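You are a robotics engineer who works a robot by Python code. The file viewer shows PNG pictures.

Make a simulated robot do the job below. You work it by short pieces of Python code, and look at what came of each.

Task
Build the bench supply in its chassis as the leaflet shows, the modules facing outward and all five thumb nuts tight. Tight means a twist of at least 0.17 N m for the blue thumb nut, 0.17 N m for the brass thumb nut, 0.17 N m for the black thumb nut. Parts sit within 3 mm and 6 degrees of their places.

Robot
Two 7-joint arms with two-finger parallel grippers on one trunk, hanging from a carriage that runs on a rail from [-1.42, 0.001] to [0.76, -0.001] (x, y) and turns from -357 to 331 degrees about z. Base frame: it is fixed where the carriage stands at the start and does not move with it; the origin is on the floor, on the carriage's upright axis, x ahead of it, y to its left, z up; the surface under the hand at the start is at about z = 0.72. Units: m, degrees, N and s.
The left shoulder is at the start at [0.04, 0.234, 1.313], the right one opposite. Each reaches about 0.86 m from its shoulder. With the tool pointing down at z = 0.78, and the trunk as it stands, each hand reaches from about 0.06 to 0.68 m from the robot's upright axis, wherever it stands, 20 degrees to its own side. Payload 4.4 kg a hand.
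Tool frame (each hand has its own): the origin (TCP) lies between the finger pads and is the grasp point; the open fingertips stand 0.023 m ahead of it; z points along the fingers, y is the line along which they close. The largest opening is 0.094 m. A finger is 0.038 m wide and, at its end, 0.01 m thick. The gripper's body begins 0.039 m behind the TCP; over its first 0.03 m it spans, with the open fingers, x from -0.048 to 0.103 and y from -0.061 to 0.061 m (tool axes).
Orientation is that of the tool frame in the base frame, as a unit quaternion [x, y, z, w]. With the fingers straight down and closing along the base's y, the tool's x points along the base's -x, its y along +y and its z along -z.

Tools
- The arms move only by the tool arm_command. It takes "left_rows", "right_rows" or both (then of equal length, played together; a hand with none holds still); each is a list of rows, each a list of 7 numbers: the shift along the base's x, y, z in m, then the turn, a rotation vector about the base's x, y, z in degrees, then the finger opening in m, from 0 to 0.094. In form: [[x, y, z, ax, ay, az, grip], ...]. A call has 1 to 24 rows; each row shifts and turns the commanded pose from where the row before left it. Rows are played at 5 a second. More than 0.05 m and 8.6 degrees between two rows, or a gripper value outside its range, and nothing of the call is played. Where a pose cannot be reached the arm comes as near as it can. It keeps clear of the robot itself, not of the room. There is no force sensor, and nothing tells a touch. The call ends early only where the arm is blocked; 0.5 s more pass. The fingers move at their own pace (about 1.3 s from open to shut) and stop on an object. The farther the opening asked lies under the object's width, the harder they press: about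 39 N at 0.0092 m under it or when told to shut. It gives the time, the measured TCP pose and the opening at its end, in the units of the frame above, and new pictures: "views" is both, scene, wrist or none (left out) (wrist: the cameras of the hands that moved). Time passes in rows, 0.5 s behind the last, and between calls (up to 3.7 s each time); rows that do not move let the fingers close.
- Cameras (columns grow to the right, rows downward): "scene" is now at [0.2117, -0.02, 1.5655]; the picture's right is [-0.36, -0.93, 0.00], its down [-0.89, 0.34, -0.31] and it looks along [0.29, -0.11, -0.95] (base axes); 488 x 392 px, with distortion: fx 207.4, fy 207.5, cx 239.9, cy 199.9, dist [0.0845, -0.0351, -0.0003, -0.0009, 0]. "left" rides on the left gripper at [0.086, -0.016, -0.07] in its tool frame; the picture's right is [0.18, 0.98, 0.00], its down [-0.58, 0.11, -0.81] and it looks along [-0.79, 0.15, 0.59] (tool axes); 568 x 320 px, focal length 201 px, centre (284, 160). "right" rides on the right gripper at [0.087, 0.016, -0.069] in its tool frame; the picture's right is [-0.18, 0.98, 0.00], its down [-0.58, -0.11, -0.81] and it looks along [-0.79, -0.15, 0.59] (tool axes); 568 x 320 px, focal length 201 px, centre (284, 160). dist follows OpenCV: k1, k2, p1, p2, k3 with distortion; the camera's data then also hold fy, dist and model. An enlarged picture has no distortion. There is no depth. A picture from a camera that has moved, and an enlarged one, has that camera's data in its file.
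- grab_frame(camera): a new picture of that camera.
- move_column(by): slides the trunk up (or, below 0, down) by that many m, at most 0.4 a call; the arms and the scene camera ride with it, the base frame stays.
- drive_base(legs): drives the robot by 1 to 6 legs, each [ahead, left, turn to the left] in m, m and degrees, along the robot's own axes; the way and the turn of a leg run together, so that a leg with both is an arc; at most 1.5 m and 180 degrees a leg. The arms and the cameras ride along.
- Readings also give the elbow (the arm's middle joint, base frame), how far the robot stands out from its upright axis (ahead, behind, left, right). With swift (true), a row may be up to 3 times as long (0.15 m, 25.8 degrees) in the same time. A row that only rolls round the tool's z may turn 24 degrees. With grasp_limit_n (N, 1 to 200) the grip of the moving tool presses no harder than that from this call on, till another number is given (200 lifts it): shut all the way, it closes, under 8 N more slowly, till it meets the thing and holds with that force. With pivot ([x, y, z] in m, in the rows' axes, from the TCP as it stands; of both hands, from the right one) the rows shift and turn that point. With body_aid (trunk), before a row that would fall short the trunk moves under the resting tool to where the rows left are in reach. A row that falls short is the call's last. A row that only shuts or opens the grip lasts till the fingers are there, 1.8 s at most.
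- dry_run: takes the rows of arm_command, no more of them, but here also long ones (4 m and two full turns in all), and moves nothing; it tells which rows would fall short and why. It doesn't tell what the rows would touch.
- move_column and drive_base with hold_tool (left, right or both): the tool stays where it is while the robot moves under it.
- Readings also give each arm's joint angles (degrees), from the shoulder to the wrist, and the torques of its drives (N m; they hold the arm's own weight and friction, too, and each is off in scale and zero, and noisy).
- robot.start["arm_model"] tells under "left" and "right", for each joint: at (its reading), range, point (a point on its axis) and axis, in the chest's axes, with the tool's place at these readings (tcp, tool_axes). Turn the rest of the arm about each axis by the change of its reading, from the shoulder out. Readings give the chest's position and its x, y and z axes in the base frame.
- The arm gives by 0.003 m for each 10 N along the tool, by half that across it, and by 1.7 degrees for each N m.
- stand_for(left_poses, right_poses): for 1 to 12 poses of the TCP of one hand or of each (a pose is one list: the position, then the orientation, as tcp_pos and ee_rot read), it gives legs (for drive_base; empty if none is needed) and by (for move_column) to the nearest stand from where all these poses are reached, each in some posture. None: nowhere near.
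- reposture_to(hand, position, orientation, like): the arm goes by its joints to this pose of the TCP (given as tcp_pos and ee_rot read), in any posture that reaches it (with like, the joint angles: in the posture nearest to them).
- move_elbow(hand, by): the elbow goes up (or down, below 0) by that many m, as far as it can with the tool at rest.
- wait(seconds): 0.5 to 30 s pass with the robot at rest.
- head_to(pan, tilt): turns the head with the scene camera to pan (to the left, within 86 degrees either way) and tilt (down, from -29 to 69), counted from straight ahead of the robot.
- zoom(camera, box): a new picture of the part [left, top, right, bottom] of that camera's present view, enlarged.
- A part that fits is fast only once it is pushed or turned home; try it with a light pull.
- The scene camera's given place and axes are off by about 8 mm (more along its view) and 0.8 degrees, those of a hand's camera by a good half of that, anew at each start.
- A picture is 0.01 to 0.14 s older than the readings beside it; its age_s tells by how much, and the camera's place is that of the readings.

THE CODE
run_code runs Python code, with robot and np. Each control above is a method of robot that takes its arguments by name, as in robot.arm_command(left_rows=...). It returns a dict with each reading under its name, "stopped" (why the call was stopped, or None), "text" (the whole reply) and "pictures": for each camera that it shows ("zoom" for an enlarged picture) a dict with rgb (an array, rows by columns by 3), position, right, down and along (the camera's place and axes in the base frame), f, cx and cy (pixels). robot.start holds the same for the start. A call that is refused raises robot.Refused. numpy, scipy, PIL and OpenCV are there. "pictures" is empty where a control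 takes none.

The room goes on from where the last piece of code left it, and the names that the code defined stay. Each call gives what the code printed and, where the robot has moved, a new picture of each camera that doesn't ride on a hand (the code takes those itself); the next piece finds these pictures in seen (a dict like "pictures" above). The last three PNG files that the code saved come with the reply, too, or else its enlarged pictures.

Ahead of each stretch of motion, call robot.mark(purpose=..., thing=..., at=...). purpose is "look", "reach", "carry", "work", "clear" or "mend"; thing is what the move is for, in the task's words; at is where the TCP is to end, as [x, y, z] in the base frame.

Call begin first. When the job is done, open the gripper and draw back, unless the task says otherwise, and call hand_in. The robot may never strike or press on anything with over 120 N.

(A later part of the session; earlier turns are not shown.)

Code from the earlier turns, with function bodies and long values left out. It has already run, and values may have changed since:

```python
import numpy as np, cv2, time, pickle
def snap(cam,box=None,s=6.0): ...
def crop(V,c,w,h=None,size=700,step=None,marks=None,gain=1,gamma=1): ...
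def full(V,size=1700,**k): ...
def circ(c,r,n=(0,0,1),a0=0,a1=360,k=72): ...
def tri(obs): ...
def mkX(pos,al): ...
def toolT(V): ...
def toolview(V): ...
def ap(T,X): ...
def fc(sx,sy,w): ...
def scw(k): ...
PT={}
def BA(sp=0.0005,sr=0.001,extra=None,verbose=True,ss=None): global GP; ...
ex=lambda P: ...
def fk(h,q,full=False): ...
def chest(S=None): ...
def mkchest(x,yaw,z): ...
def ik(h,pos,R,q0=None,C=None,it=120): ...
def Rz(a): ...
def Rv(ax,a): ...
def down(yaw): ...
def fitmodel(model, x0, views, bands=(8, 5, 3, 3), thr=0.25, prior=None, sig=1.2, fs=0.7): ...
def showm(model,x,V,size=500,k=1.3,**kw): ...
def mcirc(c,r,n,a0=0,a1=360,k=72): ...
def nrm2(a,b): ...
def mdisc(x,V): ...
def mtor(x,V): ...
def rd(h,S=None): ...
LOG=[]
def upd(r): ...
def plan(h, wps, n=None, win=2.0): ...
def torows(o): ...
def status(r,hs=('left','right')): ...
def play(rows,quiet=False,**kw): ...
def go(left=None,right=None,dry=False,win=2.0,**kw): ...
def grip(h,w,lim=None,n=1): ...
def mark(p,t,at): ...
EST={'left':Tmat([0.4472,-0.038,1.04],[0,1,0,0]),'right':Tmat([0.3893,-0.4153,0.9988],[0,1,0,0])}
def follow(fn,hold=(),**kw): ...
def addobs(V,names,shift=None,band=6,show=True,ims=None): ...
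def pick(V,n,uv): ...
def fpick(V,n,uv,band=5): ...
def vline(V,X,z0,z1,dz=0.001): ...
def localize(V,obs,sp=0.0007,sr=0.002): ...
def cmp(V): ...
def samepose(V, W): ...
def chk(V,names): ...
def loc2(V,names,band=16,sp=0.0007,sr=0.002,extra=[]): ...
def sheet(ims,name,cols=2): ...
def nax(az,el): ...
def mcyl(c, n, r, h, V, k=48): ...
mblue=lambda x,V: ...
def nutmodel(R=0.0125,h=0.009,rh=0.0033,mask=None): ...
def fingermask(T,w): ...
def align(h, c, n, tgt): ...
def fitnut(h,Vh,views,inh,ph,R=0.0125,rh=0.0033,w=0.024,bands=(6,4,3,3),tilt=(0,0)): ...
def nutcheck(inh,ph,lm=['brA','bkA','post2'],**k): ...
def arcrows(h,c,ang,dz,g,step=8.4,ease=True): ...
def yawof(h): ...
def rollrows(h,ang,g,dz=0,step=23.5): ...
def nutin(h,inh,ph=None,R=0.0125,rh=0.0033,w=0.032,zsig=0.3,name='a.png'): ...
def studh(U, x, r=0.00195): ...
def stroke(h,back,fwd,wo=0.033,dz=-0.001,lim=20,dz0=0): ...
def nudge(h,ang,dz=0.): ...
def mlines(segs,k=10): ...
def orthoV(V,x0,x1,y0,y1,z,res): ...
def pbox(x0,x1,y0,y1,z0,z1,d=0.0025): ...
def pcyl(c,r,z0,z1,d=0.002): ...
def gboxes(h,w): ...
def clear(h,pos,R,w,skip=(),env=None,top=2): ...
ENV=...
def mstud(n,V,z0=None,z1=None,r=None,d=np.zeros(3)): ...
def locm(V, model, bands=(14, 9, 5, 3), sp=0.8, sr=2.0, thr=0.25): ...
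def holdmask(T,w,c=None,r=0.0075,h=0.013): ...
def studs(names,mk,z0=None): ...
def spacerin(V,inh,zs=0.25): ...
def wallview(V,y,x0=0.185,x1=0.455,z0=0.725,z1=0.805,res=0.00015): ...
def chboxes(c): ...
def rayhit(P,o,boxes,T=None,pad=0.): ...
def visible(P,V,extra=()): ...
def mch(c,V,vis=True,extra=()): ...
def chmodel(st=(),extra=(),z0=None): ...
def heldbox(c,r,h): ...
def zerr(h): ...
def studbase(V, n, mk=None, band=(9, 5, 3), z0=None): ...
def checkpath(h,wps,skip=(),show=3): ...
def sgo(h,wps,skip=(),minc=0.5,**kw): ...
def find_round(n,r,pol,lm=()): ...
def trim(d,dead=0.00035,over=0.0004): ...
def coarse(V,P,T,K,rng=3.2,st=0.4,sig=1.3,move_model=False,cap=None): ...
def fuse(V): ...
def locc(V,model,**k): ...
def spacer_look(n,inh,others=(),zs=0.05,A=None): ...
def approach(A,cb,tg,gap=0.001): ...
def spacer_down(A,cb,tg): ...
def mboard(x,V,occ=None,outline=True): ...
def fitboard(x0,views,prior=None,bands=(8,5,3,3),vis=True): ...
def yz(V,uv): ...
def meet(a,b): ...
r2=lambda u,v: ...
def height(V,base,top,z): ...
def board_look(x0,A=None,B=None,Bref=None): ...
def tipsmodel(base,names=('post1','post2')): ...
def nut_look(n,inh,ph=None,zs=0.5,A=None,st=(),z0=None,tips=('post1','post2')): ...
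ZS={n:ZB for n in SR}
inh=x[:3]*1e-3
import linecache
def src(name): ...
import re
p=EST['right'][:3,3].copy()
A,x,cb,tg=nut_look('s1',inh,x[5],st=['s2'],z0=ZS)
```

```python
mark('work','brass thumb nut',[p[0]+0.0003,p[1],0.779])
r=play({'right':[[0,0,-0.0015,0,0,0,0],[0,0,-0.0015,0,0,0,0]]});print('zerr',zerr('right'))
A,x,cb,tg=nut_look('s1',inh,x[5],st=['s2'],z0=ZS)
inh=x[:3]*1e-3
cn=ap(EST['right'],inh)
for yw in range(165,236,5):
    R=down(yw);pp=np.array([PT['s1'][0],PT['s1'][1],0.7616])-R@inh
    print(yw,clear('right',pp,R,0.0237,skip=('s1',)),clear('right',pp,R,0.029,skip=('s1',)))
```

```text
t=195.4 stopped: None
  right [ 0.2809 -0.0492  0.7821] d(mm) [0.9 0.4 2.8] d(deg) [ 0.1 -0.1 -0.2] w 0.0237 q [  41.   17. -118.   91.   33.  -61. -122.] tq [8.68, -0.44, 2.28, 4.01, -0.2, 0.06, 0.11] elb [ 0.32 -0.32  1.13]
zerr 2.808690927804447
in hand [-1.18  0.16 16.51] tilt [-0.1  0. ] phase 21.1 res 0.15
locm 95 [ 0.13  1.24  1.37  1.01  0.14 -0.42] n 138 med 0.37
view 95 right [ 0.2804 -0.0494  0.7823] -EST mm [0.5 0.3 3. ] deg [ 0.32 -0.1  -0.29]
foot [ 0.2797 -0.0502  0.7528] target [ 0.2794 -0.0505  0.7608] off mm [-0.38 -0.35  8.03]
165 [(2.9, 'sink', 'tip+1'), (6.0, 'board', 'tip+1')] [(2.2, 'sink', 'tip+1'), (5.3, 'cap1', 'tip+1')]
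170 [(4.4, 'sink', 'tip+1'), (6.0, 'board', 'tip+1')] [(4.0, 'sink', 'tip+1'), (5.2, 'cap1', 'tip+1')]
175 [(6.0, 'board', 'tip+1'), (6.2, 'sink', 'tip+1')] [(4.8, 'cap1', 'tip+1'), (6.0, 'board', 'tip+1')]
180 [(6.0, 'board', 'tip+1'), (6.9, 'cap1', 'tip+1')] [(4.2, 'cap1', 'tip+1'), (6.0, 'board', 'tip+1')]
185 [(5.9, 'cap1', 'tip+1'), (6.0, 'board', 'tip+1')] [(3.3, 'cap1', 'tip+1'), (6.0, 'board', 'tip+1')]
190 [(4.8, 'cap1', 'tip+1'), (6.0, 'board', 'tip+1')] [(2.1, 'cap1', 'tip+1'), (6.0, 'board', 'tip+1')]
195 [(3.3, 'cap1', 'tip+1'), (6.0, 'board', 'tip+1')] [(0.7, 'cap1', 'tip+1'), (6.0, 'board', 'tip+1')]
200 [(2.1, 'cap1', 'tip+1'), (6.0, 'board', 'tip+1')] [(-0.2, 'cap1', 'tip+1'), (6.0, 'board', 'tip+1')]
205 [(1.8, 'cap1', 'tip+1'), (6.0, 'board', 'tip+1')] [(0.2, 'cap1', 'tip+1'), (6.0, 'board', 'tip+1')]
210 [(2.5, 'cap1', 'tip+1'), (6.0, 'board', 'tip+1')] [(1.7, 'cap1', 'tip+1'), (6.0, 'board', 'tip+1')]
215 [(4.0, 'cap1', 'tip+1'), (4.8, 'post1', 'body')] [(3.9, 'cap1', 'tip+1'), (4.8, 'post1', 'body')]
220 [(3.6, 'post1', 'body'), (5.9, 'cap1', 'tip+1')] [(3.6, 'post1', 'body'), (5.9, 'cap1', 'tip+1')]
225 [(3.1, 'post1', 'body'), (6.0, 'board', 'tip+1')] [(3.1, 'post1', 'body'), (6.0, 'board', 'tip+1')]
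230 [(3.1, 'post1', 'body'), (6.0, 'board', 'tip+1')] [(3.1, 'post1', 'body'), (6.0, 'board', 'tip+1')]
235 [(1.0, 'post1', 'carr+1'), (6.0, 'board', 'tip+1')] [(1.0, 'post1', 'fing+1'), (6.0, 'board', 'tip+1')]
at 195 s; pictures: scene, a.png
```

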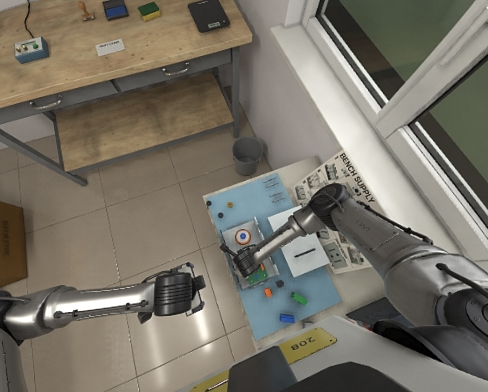

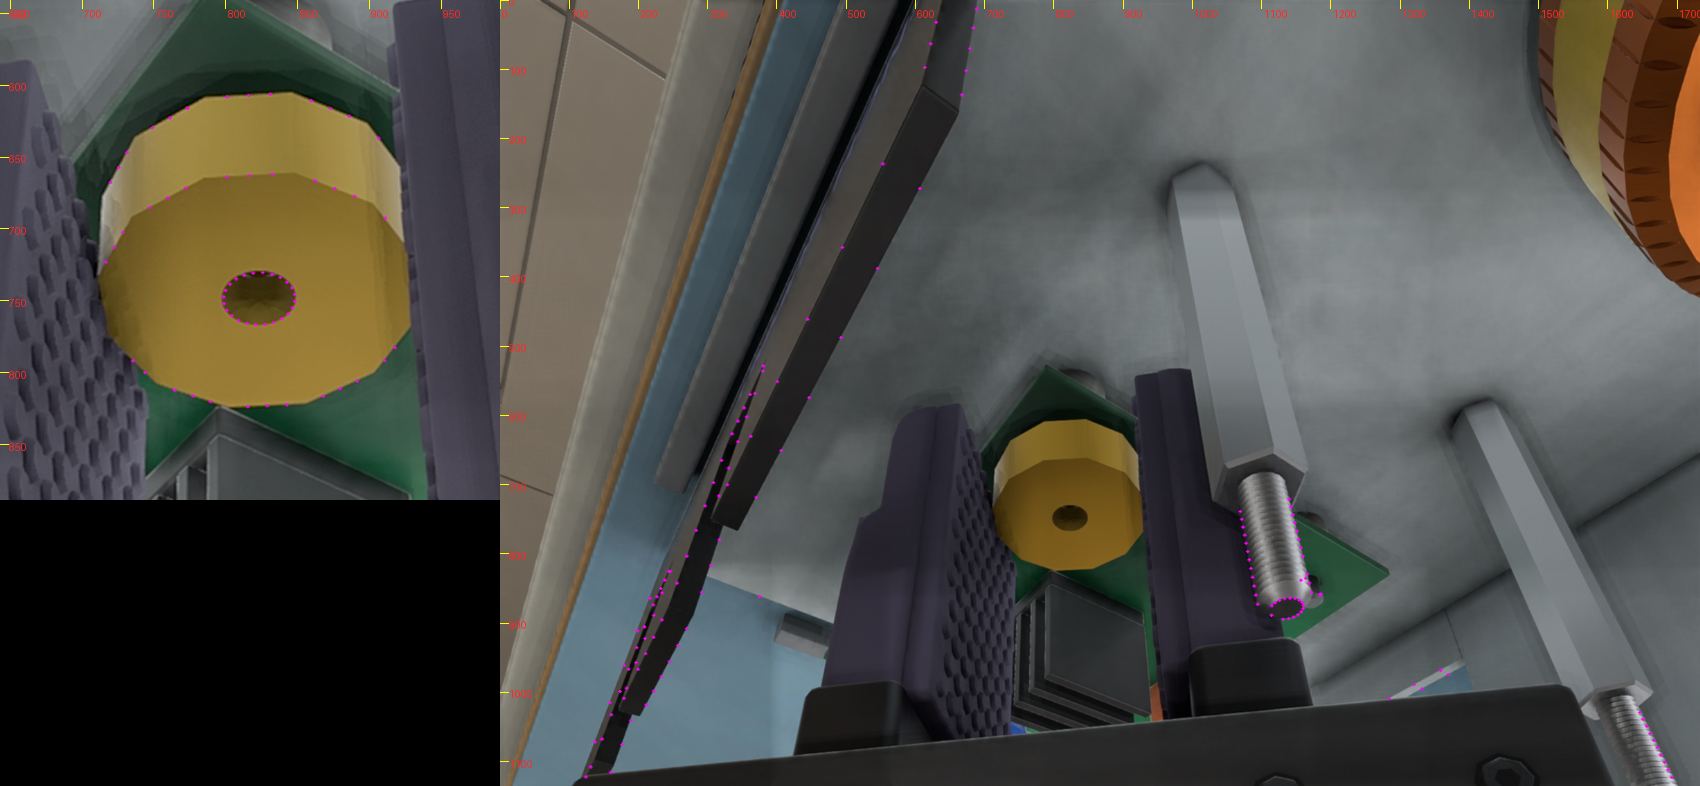

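```python
cn=ap(EST['right'],inh);print(cn,yawof('right'))
mark('work','brass thumb nut',[cn[0],cn[1],0.781])
r=play({'right':arcrows('right',cn,-55,0.0005,0.0)});print('zerr',zerr('right'))
A,x,cb,tg=nut_look('s1',inh,x[5],st=['s2'],z0=ZS)
```

```text
[ 0.2793 -0.0506  0.7628] -135.0
t=197.4 stopped: None
  right [ 0.2808 -0.0508  0.7821] d(mm) [ 0.4 -0.2  2.3] d(deg) [ 0. -0.  0.] w 0.0237 q [  29.   21. -100.   91.   27.  -67.  -80.] tq [8.08, 0.37, 2.72, 5.49, -0.26, -0.23, 0.16] elb [ 0.27 -0.34  1.09]
zerr 2.30869092780428
in hand [-1.31  0.16 16.41] tilt [0.2 0.2] phase 21.3 res 0.28
locm 96 [-0.9   0.47 -0.12  6.    5.51 -5.38] n 91 med 0.35
view 96 right [ 0.2807 -0.051   0.7818] -EST mm [ 0.3 -0.3  2. ] deg [ 0.35  0.33 -0.24]
foot [ 0.2793 -0.0508  0.7524] target [ 0.2794 -0.0505  0.7608] off mm [0.07 0.25 8.36]
at 197 s; pictures: scene, a.png
```

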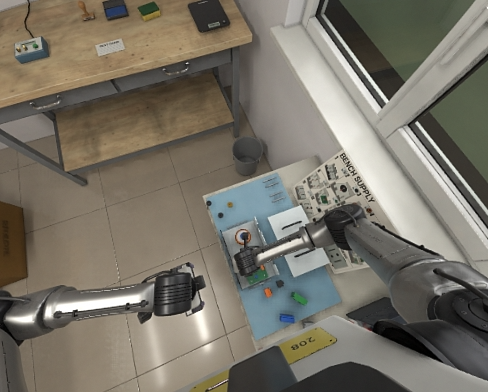

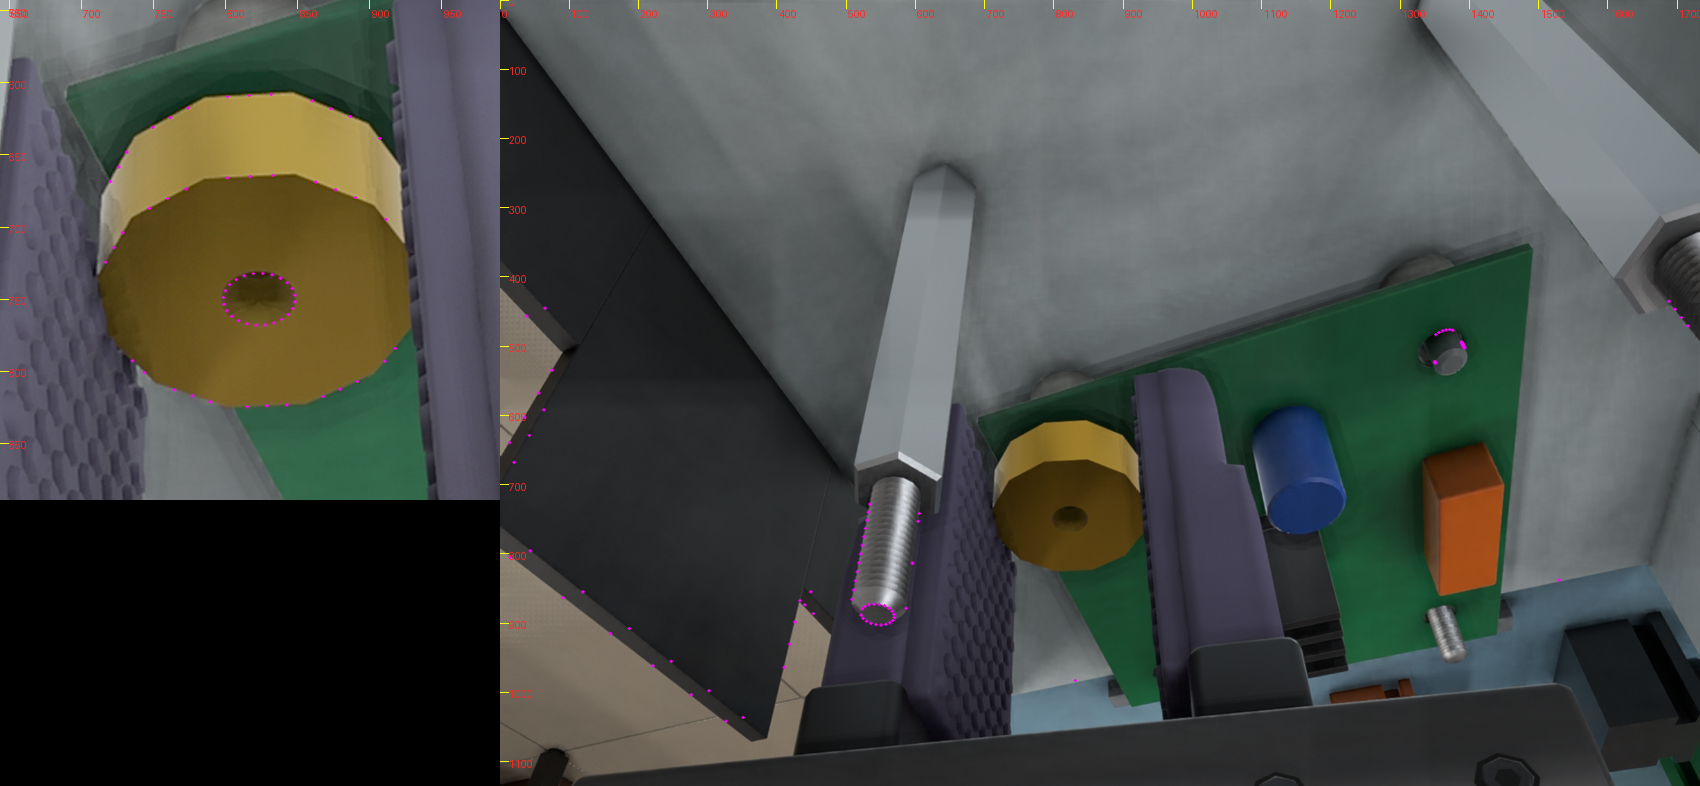

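```python
s=PT['s1'];EST['right'][:2,3]=toolT(A)[:2,3]
p=EST['right'][:3,3].copy()
for yw in range(-105,260,30):
    print(yw,clear('right',np.array([s[0],s[1],0.785]),down(yw),0.0,skip=('s1',)),end=' | ')
mark('work','brass thumb nut',[s[0],s[1],0.789])
d=np.array([s[0],s[1],0.7925])-p
r=play({'right':[[0,0,0.002,0,0,0,0.0],[0,0,0,0,0,0,0.029],[0,0,(d[2]-0.002)*0.5,0,0,0,0.029],[d[0],d[1],(d[2]-0.002)*0.5,0,0,0,0.029],[0,0,0,0,0,0,0.0],[0,0,-0.003,0,0,0,0],[0,0,-0.003,0,0,0,0]]});print('zerr',zerr('right'))
print(robot.dry_run(right_rows=rollrows('right',-275,0.0))['text'][:600])
A=snap('right',[150,0,440,190]);cmp(A);full(A,1200).save('a.png')
```

```text
-105 [(10.0, 'post1', 'body'), (10.4, 'sink', 'tip-1')] | -75 [(8.7, 'cap1', 'tip-1'), (10.0, 'post1', 'body')] | -45 [(10.0, 'post1', 'body'), (12.9, 'board', 'tip+1')] | -15 [(9.1, 'sink', 'tip-1'), (10.0, 'post1', 'box')] | 15 [(9.5, 'sink', 'tip-1'), (10.0, 'post1', 'box')] | 45 [(8.7, 'cap1', 'tip-1'), (8.8, 'post1', 'carr-1')] | 75 [(10.0, 'post1', 'body'), (10.4, 'sink', 'tip+1')] | 105 [(8.7, 'cap1', 'tip+1'), (10.0, 'post1', 'body')] | 135 [(10.0, 'post1', 'body'), (12.9, 'board', 'tip+1')] | 165 [(9.1, 'sink', 'tip+1'), (12.1, 'post1', 'body')] | 195 [(9.5, 'sink', 'tip+1'), (12.9, 'board', 'tip+1')] | 225 [(8.7, 'cap1', 'tip+1'), (8.8, 'post1', 'carr+1')] | 255 [(10.0, 'post1', 'body'), (10.4, 'sink', 'tip-1')] | t=201.0 stopped: None
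  right [ 0.2814 -0.0503  0.7863] d(mm) [ 2.   0.2 -0.2] d(deg) [ 0. -0.  0.] w 0.0 q [  29.   22. -100.   92.   27.  -68.  -80.] tq [8.1, -0.64, 2.75, 5.95, -0.19, -0.15, 0.13] elb [ 0.27 -0.34  1.1 ]
zerr -0.19999999999997797
every row is in reach
view 97 right [ 0.2814 -0.052   0.7871] -EST mm [ 2.1 -1.5  0.6] deg [ 0.01 -0.04  0.07]
at 201 s; pictures: scene, a.png
```

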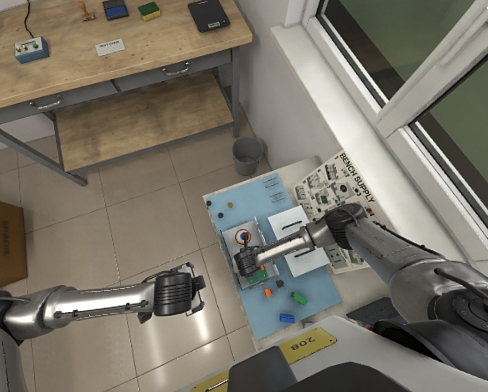

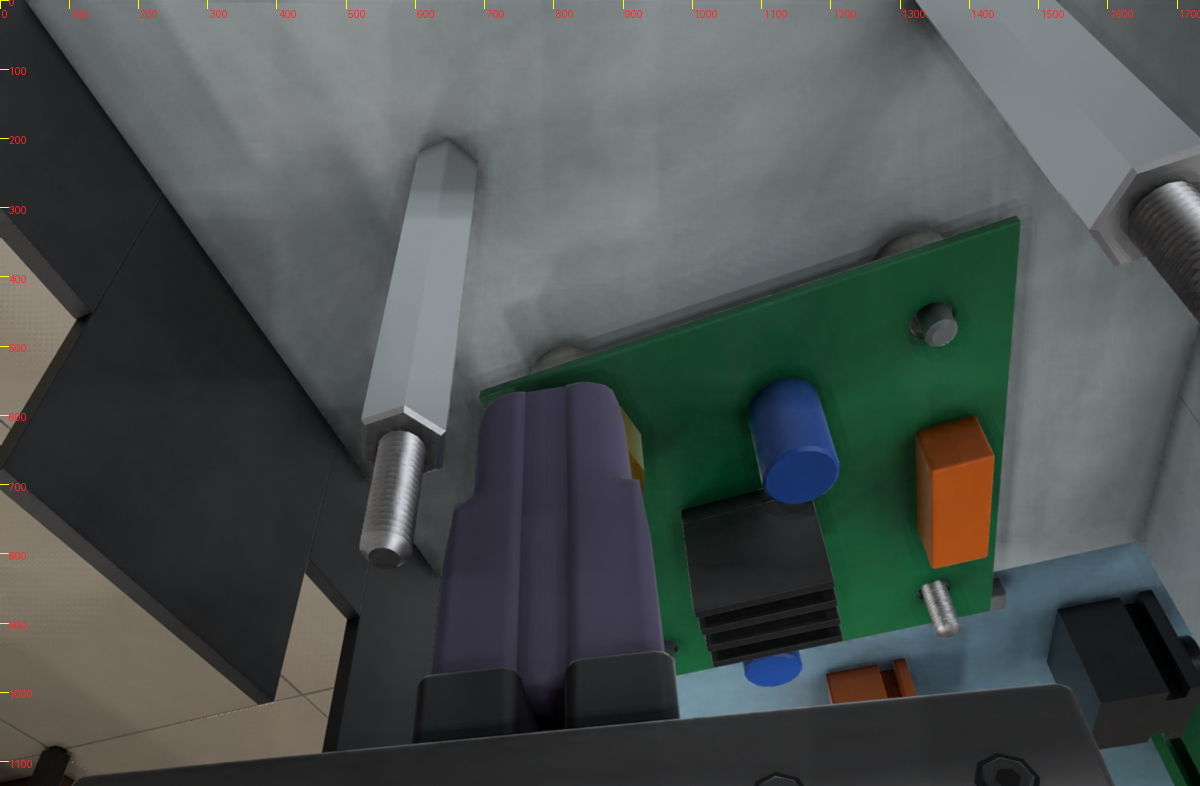

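```python
locc(A,tipsmodel(chmodel(['s2','s4'],(),z0=ZS)));cmp(A)
U=toolview(A)
print(toolT(A)[:3,3])
mk=[A.proj(circ([s[0],s[1],z],0.0125,k=60)) for z in (0.7654,0.7564)]
tipm=U.proj(np.array([[0.019,y,0.0235] for y in np.linspace(-0.01,0.01,11)]))
B=snap('left',[190,50,400,150])
sheet([crop(A,(860,620),420,size=800,marks=mk+[tipm],gamma=0.7),full(A,1000,marks=[A.proj(A.fitpts)])],'a.png')
full(B,1300,gamma=0.7).save('b.png')
print([ (l['time'],l['right_tcp_pos'],l['right_joint torques']) for l in LOG[-5:]])
```

```text
locm 97 [-1.47  0.77  0.79  0.89 -0.1  -4.96] n 129 med 0.37
view 97 right [ 0.2801 -0.0508  0.788 ] -EST mm [ 0.7 -0.2  1.5] deg [ 0.07 -0.05 -0.21]
[ 0.2801 -0.0508  0.788 ]
[(193.9, [0.2805, -0.049, 0.7882], [10.15, -0.56, 2.67, 5.8, 0.14, -0.46, 0.03]), (194.9, [0.2809, -0.0492, 0.7822], [9.96, 0.25, 2.94, 6.0, 0.05, -0.41, 0.11]), (195.4, [0.2809, -0.0492, 0.7821], [8.68, -0.44, 2.28, 4.01, -0.2, 0.06, 0.11]), (197.4, [0.2808, -0.0508, 0.7821], [8.08, 0.37, 2.72, 5.49, -0.26, -0.23, 0.16]), (201.0, [0.2814, -0.0503, 0.7863], [8.1, -0.64, 2.75, 5.95, -0.19, -0.15, 0.13])]
at 201 s; pictures: a.png, b.png
```

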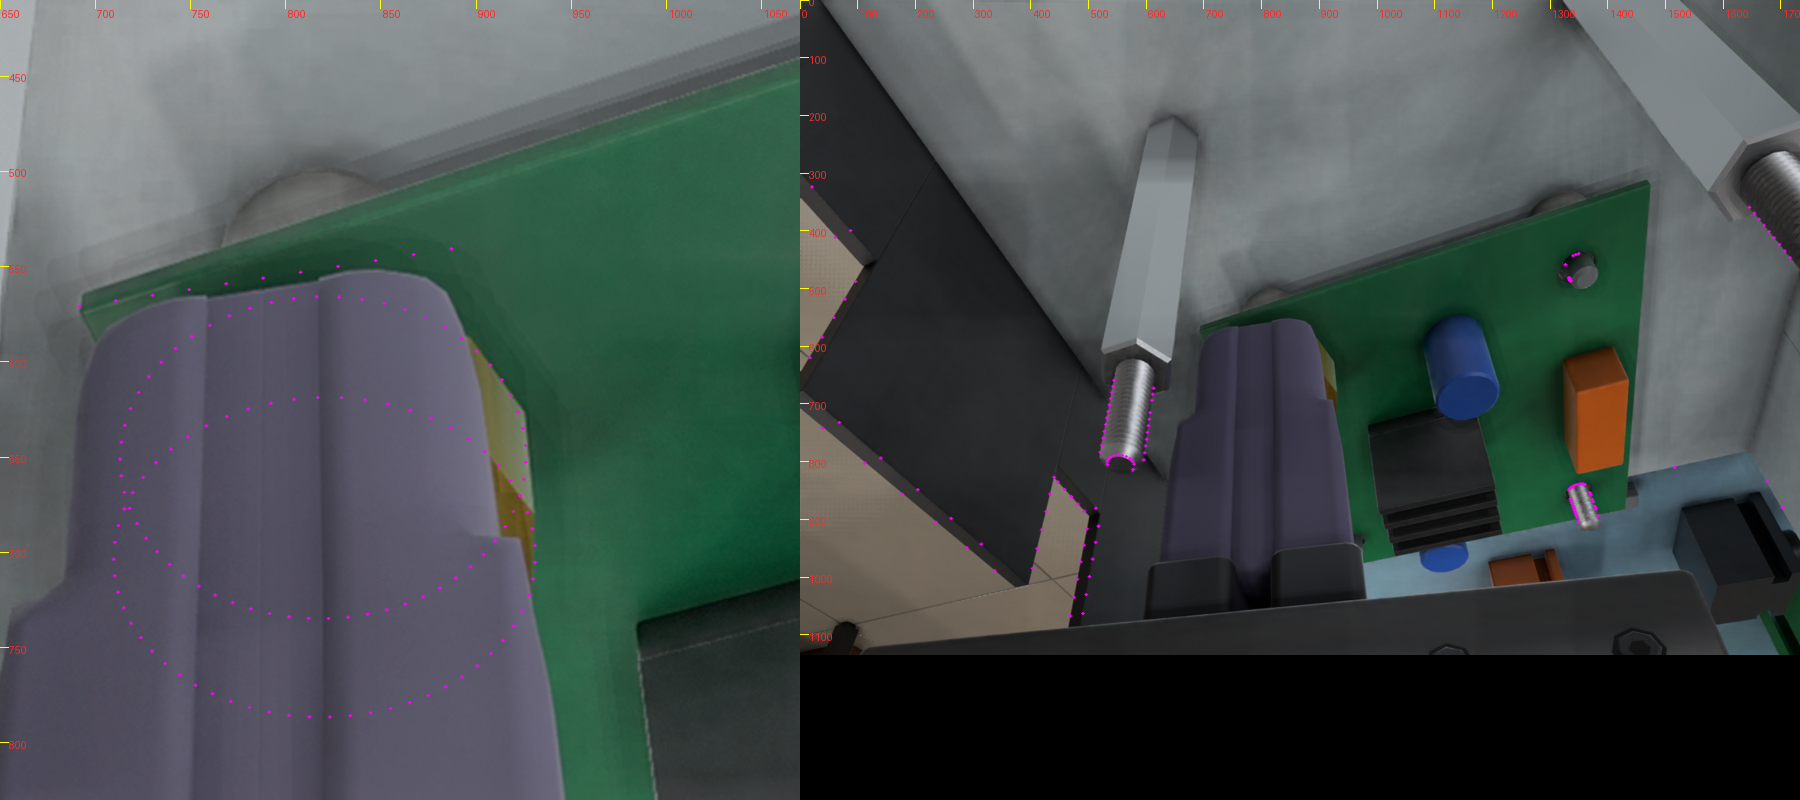

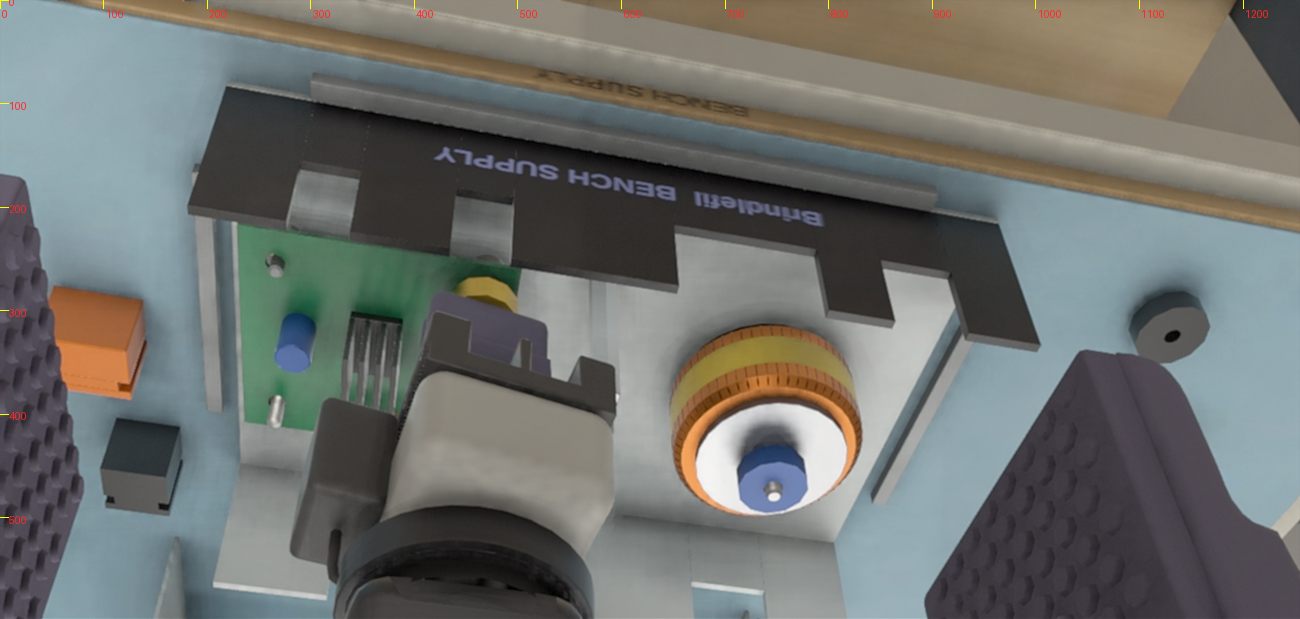

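```python
A0=A;B0=B
rows=[[0,0,-0.0015,0,0,0,0]]+rollrows('right',-285,0.0,dz=-0.0006)
print(robot.dry_run(right_rows=rows)['text'][:300])
r=play({'right':rows});print('zerr',zerr('right'))
A=snap('right',[150,0,440,190]);locc(A,tipsmodel(chmodel(['s2','s3','s4'],(),z0=ZS)));cmp(A)
B=snap('left',[190,50,400,150])
q=B0.proj([s[0],s[1],0.762])
mk=[A.proj(circ([s[0],s[1],z],0.0125,k=60)) for z in (0.7648,0.7558)]
sheet([crop(A0,(860,640),360,size=500,gamma=0.7),crop(A,(860,640),360,size=500,gamma=0.7,marks=mk),full(A,800,marks=[A.proj(A.fitpts)]),crop(B0,(480,290),160,size=500,gamma=0.7),crop(B,(480,290),160,size=500,gamma=0.7),full(B,800)],'a.png',3)
```

```text
every row is in reach
t=204.5 stopped: None
  right [ 0.2798 -0.0519  0.7877] d(mm) [ 0.4 -1.4  3.3] d(deg) [ 0.2 -0.  -0.1] w 0.0 q [-21. -10. -19.  92. -16. -76. 134.] tq [-0.46, -5.82, -2.95, 5.95, 0.3, 0.37, 0.06] elb [-0.01 -0.16  1.06]
zerr 3.2999999999994145
locm 99 [-0.76  0.89  1.26  0.28  2.53  0.61] n 179 med 0.51
view 99 right [ 0.2794 -0.0514  0.7875] -EST mm [ 0.  -0.9  3.1] deg [ 0.19  0.1  -0.16]
at 204 s; pictures: scene, a.png
```

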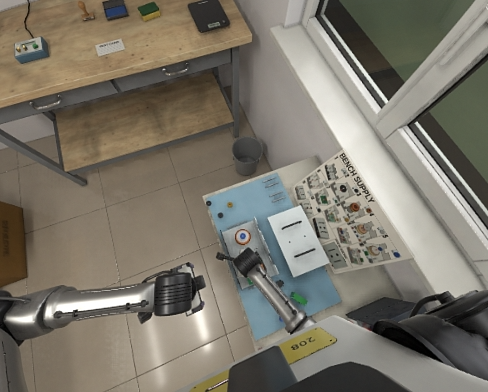

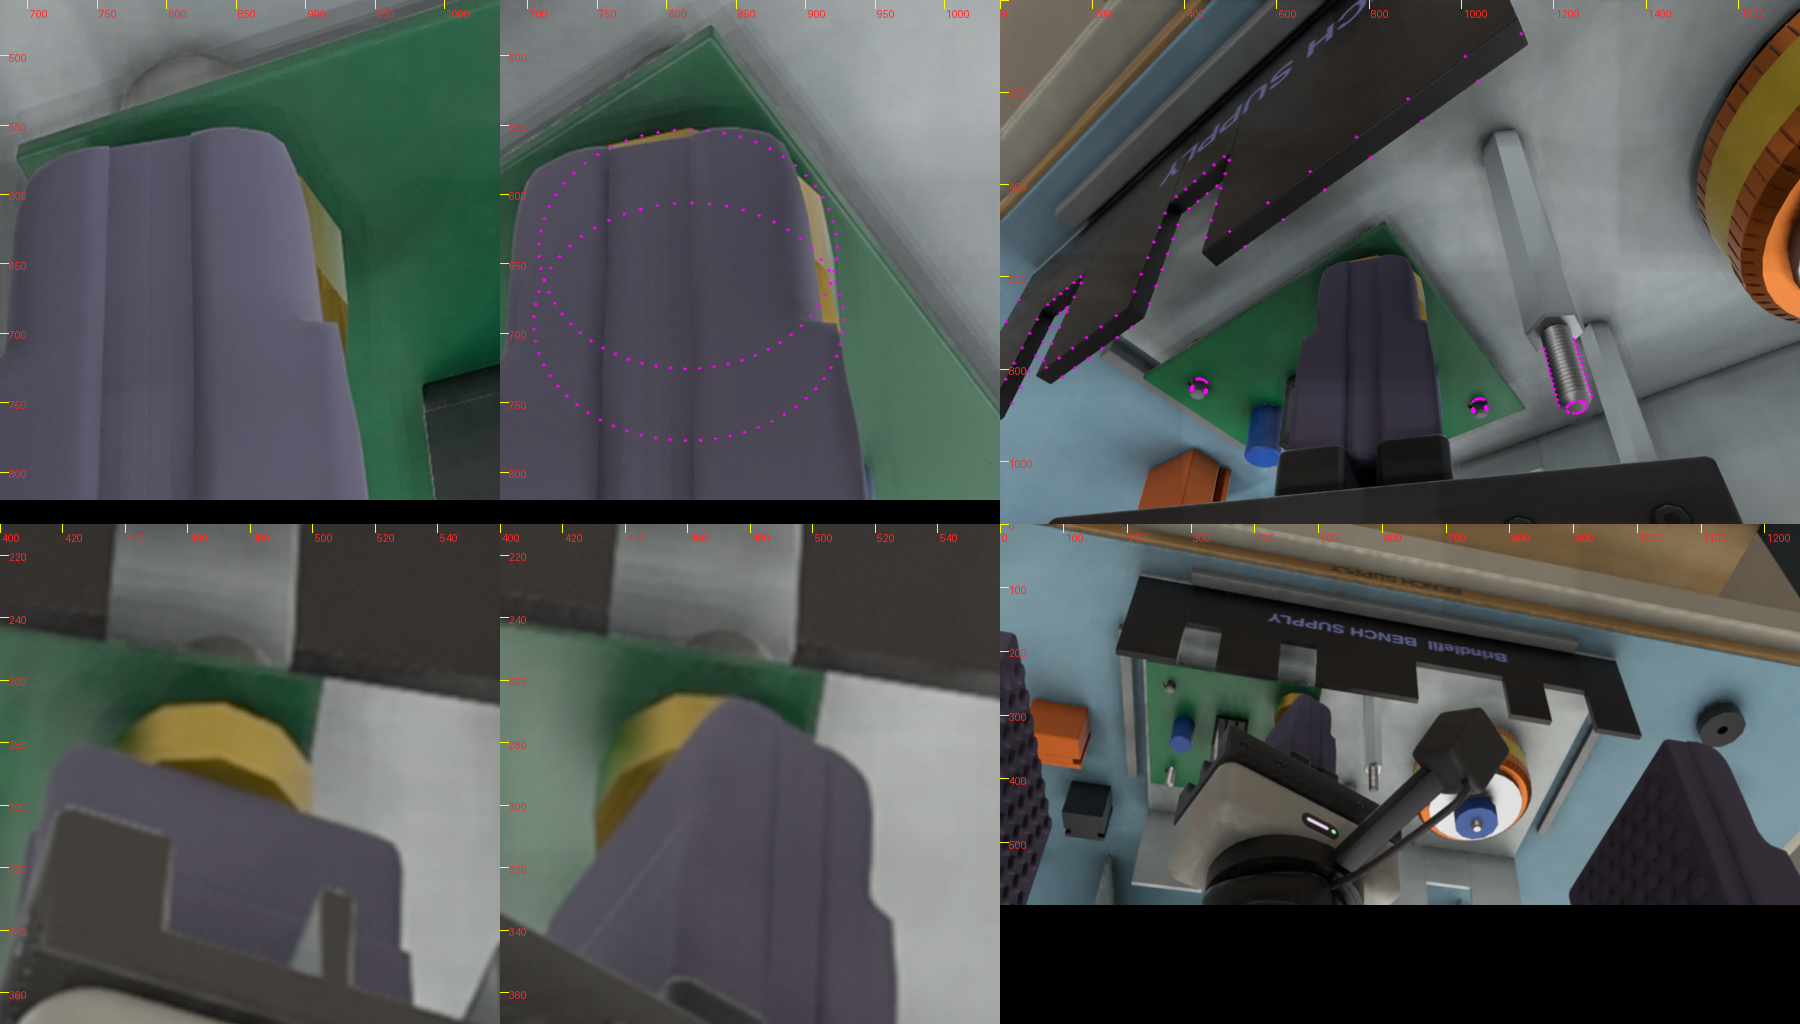

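```python
def spin(h,back,fwd,lift=0.0045,press=0.0042,dz=-0.0008,xy=(0,0)):
    rows=[[0,0,lift,0,0,0,0.]]+rollrows(h,back,0.)+[[xy[0],xy[1],-press,0,0,0,0.]]+rollrows(h,-fwd,0.,dz=dz)
    k=len(rollrows(h,back,0.))+1
    play({h:rows[:k]},quiet=True);z0=zerr(h)
    r=play({h:rows[k:]});print('zerr lifted %.1f pressed %.1f'%(z0,zerr(h)));return r
def spinlook(n,zt,st=('s2','s3','s4'),z0=None):
    A=snap('right',[150,0,440,190]);locc(A,tipsmodel(chmodel(list(st),(),z0=z0 or ZS)));cmp(A);B=snap('left',[190,50,400,150]);s=PT[n]
    mk=[A.proj(circ([s[0],s[1],z],0.0125,k=60)) for z in (zt,zt-0.009)]
    return A,B,mk
A1,B1=A,B
r=spin('right',360,360)
A,B,mk=spinlook('s1',0.764)
sheet([crop(A1,(860,640),360,size=500,gamma=0.7),crop(A,(860,640),360,size=500,gamma=0.7,marks=mk),crop(B1,(480,290),160,size=500,gamma=0.7),crop(B,(480,290),160,size=500,gamma=0.7)],'a.png',2)
```

```text
t=212.6 stopped: None
  right [ 0.2795 -0.0514  0.7867] d(mm) [ 0.1 -0.9  2.8] d(deg) [-0.  -0.2 -0.3] w 0.0 q [-21.  -9. -20.  92. -16. -76. 135.] tq [-2.36, -5.22, -2.59, 4.9, 0.04, -0.2, 0.07] elb [-0.01 -0.16  1.06]
zerr lifted 0.9 pressed 2.8
locm 101 [-0.9   1.48  0.9   0.17  2.72  1.66] n 175 med 0.4
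view 101 right [ 0.2795 -0.0516  0.7867] -EST mm [ 0.1 -1.1  2.8] deg [-0.06  0.06 -0.08]
at 213 s; pictures: scene, a.png
```

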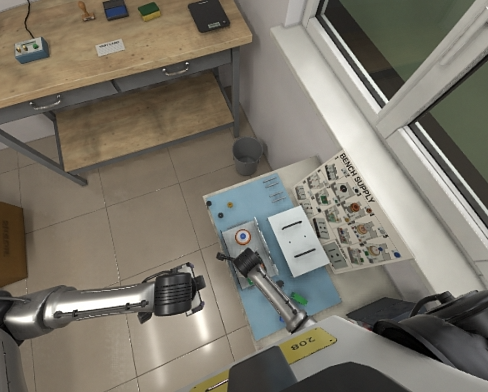

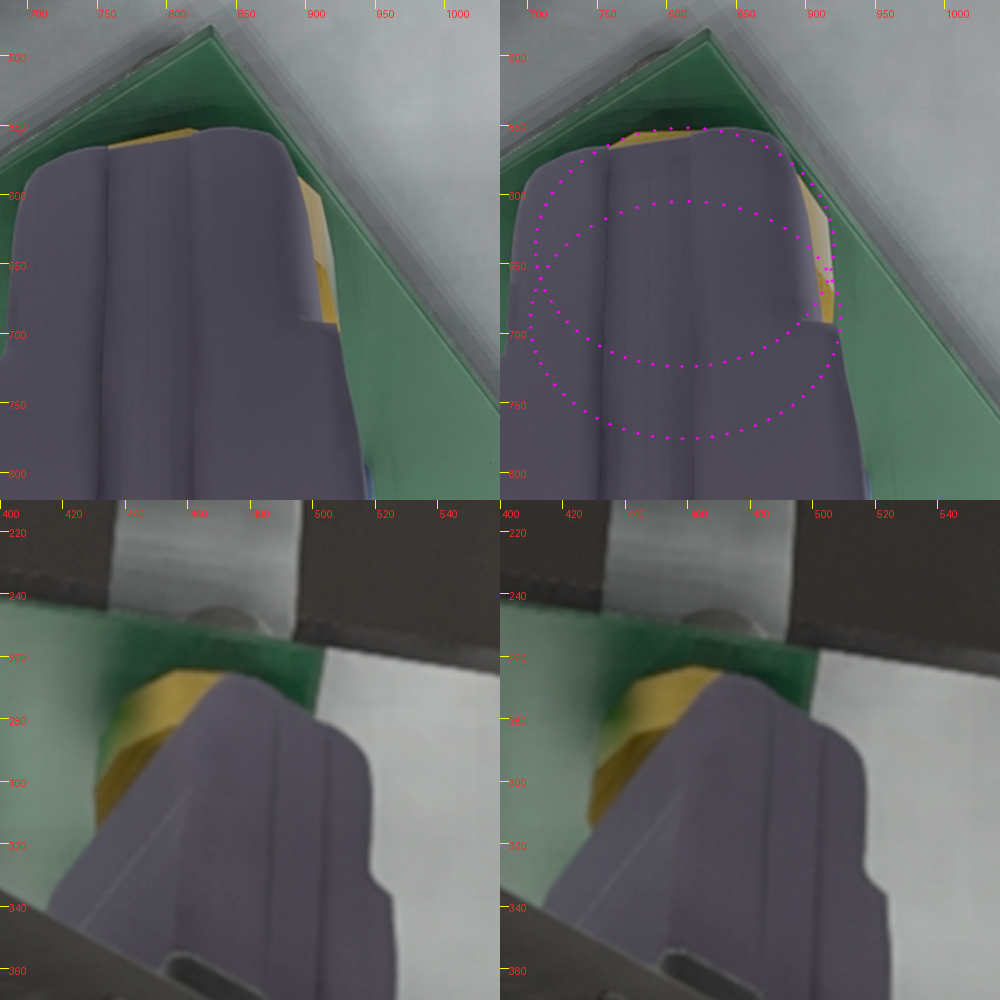

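```python
for i in range(3):
    r=spin('right',360,360,press=0.0045)
    A,B,mk=spinlook('s1',0.7632-0.0008*i)
sheet([crop(A,(860,640),360,size=500,gamma=0.7,marks=mk),crop(B,(480,290),160,size=500,gamma=0.7),full(A,1000,marks=[A.proj(A.fitpts)])],'a.png',3)
```

```text
t=220.5 stopped: None
  right [ 0.2795 -0.0505  0.7858] d(mm) [0.1 0.  2.7] d(deg) [ 0.1  0.1 -0.1] w 0.0 q [-20.  -9. -20.  92. -15. -76. 135.] tq [0.25, -2.94, -1.83, 4.95, -0.3, 0.01, 0.11] elb [-0.01 -0.16  1.05]
zerr lifted -0.4 pressed 2.7
locm 103 [-1.94  0.71  0.42 -0.68  2.79 -0.88] n 173 med 0.48
view 103 right [ 0.2791 -0.0501  0.786 ] -EST mm [-0.3  0.4  2.9] deg [ 0.12  0.22 -0.15]
t=228.8 stopped: None
  right [ 0.2801 -0.0503  0.7853] d(mm) [0.7 0.2 3. ] d(deg) [ 0.1 -0.1 -0.2] w 0.0 q [-21. -10. -20.  92. -16. -76. 135.] tq [-0.48, -4.46, -1.6, 3.96, -0.14, 0.38, 0.12] elb [-0.01 -0.16  1.06]
zerr lifted -0.8 pressed 3.0
locm 105 [-1.75  1.83  1.73  0.34  2.35 -0.91] n 182 med 0.49
view 105 right [ 0.2791 -0.0505  0.7852] -EST mm [-0.2  0.1  2.9] deg [-0.03  0.13 -0.24]
t=236.9 stopped: None
  right [ 0.2801 -0.0505  0.7851] d(mm) [0.7 0.  3.6] d(deg) [ 0.  -0.  -0.1] w 0.0 q [-20.  -9. -20.  92. -15. -76. 135.] tq [-1.28, -3.02, -1.63, 3.34, -0.25, 0.27, 0.25] elb [-0.01 -0.17  1.06]
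zerr lifted -1.2 pressed 3.6
locm 107 [-1.83  1.78  1.76  0.28  2.76 -0.67] n 175 med 0.5
view 107 right [ 0.279  -0.0508  0.785 ] -EST mm [-0.3 -0.2  3.5] deg [-0.03  0.16 -0.08]
at 237 s; pictures: scene, a.png
```

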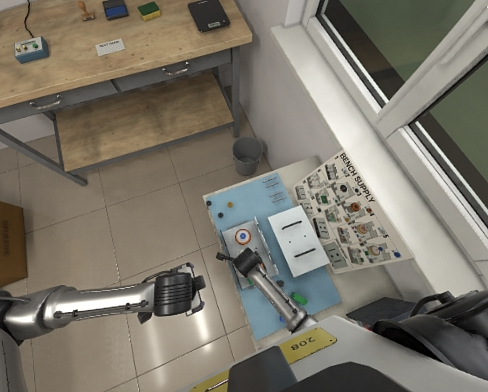

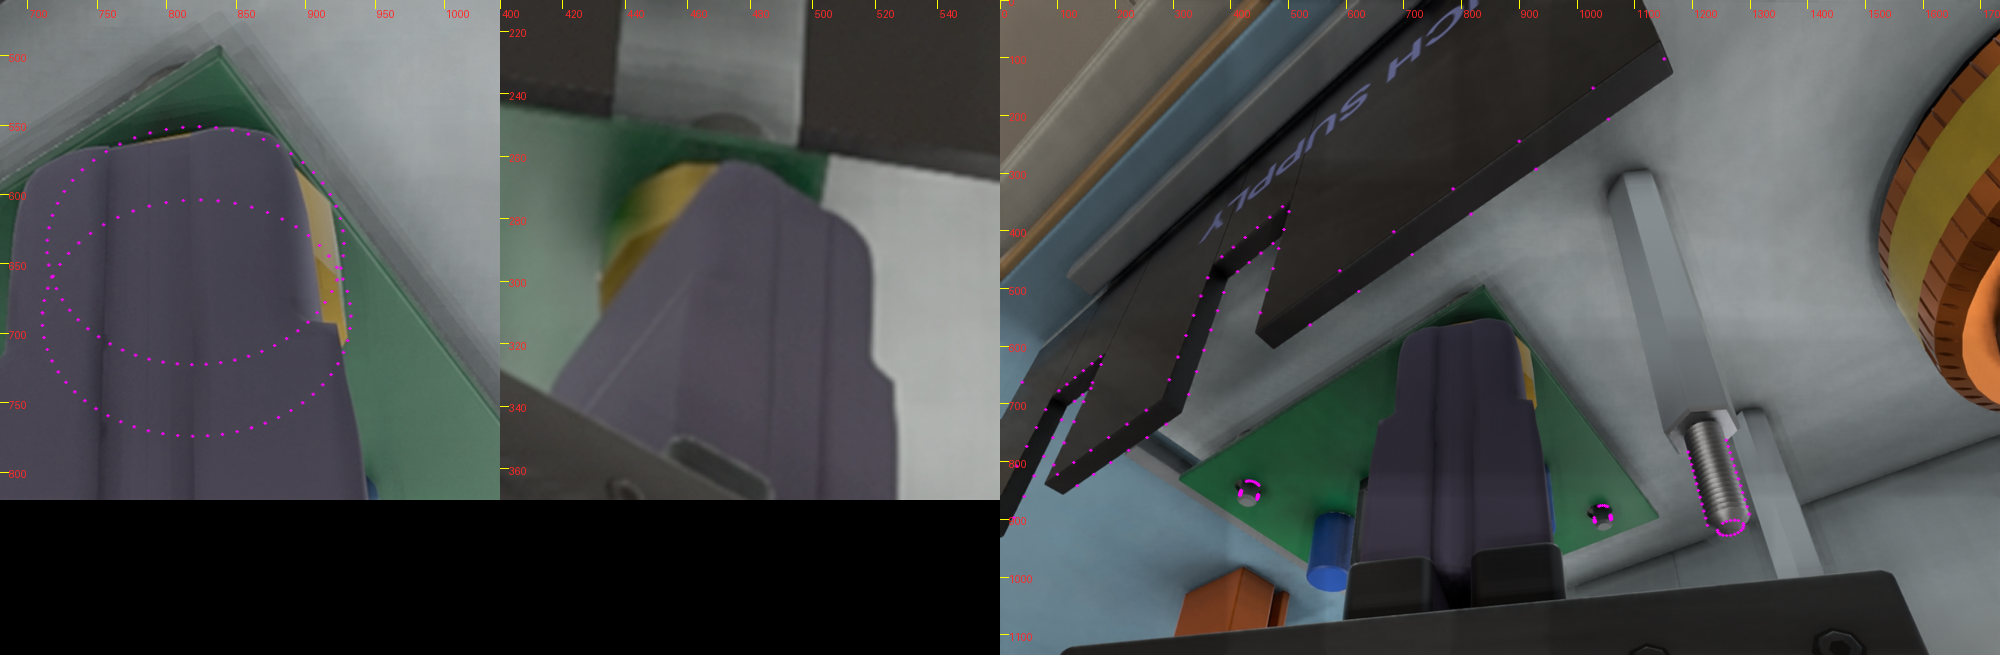

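```python
for yw in list(range(-100,-40,5))+list(range(-15,60,10)):
    pp=np.array([s[0],s[1],0.762+0.0165])
    print(yw,clear('right',pp,down(yw),0.0237,skip=('s1','board')),clear('right',pp,down(yw),0.029,skip=('s1','board')))
```

```text
-100 [(0.3, 'sink', 'tip-1'), (3.5, 'post1', 'body')] [(-1.2, 'sink', 'tip-1'), (2.5, 'post1', 'carr+1')]
-95 [(1.5, 'sink', 'tip-1'), (3.5, 'post1', 'body')] [(-1.0, 'sink', 'tip-1'), (3.3, 'post1', 'carr+1')]
-90 [(3.1, 'sink', 'tip-1'), (3.5, 'post1', 'body')] [(0.4, 'sink', 'tip-1'), (3.5, 'post1', 'body')]
-85 [(3.5, 'post1', 'body'), (4.1, 'sink', 'tip-1')] [(1.5, 'sink', 'tip-1'), (3.5, 'post1', 'body')]
-80 [(3.5, 'post1', 'body'), (5.0, 'sink', 'tip-1')] [(2.4, 'sink', 'tip-1'), (3.5, 'post1', 'body')]
-75 [(3.5, 'post1', 'body'), (5.7, 'sink', 'tip-1')] [(3.0, 'sink', 'tip-1'), (3.5, 'post1', 'body')]
-70 [(3.5, 'post1', 'body'), (5.4, 'cap1', 'tip-1')] [(3.2, 'post1', 'carr+1'), (3.5, 'sink', 'tip-1')]
-65 [(3.5, 'cap1', 'tip-1'), (3.5, 'post1', 'body')] [(2.2, 'post1', 'carr+1'), (3.4, 'cap1', 'tip-1')]
-60 [(1.8, 'cap1', 'tip-1'), (3.5, 'post1', 'body')] [(0.9, 'post1', 'carr+1'), (1.3, 'cap1', 'tip-1')]
-55 [(0.9, 'cap1', 'tip-1'), (2.0, 'post1', 'carr+1')] [(-0.7, 'post1', 'carr+1'), (-0.1, 'cap1', 'tip-1')]
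-50 [(0.3, 'post1', 'carr+1'), (1.3, 'cap1', 'tip-1')] [(-1.5, 'post1', 'carr+1'), (-0.5, 'cap1', 'tip-1')]
-45 [(0.7, 'post1', 'carr+1'), (2.6, 'cap1', 'tip-1')] [(-0.1, 'cap1', 'tip-1'), (0.4, 'post1', 'carr+1')]
-15 [(1.7, 'sink', 'tip-1'), (3.5, 'post1', 'box')] [(1.0, 'sink', 'tip-1'), (3.5, 'post1', 'box')]
-5 [(3.5, 'post1', 'box'), (5.0, 'sink', 'tip-1')] [(3.5, 'post1', 'box'), (4.7, 'cap1', 'tip-1')]
5 [(3.5, 'post1', 'box'), (5.8, 'cap1', 'tip-1')] [(3.1, 'cap1', 'tip-1'), (3.5, 'post1', 'box')]
15 [(3.2, 'cap1', 'tip-1'), (3.5, 'post1', 'box')] [(0.5, 'cap1', 'tip-1'), (3.5, 'post1', 'box')]
25 [(1.0, 'cap1', 'tip-1'), (3.5, 'post1', 'box')] [(-0.3, 'cap1', 'tip-1'), (3.5, 'post1', 'box')]
35 [(2.8, 'cap1', 'tip-1'), (3.5, 'post1', 'box')] [(2.7, 'cap1', 'tip-1'), (3.5, 'post1', 'box')]
45 [(3.6, 'post1', 'body'), (6.4, 'cap1', 'tip-1')] [(3.6, 'post1', 'body'), (6.4, 'cap1', 'tip-1')]
55 [(2.2, 'post1', 'carr-1'), (6.9, 'sink', 'tip+1')] [(2.2, 'post1', 'fing-1'), (7.0, 'sink', 'tip+1')]
at 237 s; pictures: none, as the robot has not moved
```

```python
mark('work','brass thumb nut',[s[0],s[1],0.7785])
rows=[[0,0,0.0055,0,0,0,0.]]+rollrows('right',45,0.)+[[0,0,0,0,0,0,0.029]]
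r=play({'right':rows});print(yawof('right'))
A=snap('right',[150,0,440,190]);locc(A,tipsmodel(chmodel(['s2','s3','s4'],(),z0=ZS)));cmp(A)
g=np.linalg.inv(toolT(A))@np.array([s[0],s[1],0.762,1]);print(g)
o=nutin('right',g[:3],rh=0.00275,w=0.029,zsig=1.0,name='b.png')
full(A,1200,marks=[A.proj(A.fitpts)]).save('a.png')
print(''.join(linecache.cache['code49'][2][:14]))
```

```text
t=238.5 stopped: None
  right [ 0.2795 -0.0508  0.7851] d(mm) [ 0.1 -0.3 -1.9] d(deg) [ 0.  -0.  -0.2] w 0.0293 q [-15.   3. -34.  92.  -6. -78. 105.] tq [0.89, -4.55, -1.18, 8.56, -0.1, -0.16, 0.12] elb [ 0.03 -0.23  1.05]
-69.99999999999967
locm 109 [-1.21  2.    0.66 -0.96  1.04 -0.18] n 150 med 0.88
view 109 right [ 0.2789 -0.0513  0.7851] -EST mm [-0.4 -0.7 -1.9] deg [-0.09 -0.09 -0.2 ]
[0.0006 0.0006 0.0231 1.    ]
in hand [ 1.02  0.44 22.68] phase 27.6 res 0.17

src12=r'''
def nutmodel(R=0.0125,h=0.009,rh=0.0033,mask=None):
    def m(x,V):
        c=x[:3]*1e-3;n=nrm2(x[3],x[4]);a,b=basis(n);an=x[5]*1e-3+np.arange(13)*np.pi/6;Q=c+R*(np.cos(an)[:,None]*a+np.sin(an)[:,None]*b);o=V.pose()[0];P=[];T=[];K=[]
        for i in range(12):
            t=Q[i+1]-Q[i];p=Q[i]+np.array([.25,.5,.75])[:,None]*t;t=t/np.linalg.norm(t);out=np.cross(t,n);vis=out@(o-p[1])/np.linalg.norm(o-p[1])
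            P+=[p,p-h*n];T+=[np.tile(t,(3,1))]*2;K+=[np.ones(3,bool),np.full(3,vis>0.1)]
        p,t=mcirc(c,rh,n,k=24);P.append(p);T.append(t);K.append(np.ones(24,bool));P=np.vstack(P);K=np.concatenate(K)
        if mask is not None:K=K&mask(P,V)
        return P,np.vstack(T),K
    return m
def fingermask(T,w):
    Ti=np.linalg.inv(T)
at 239 s; pictures: scene, a.png
```

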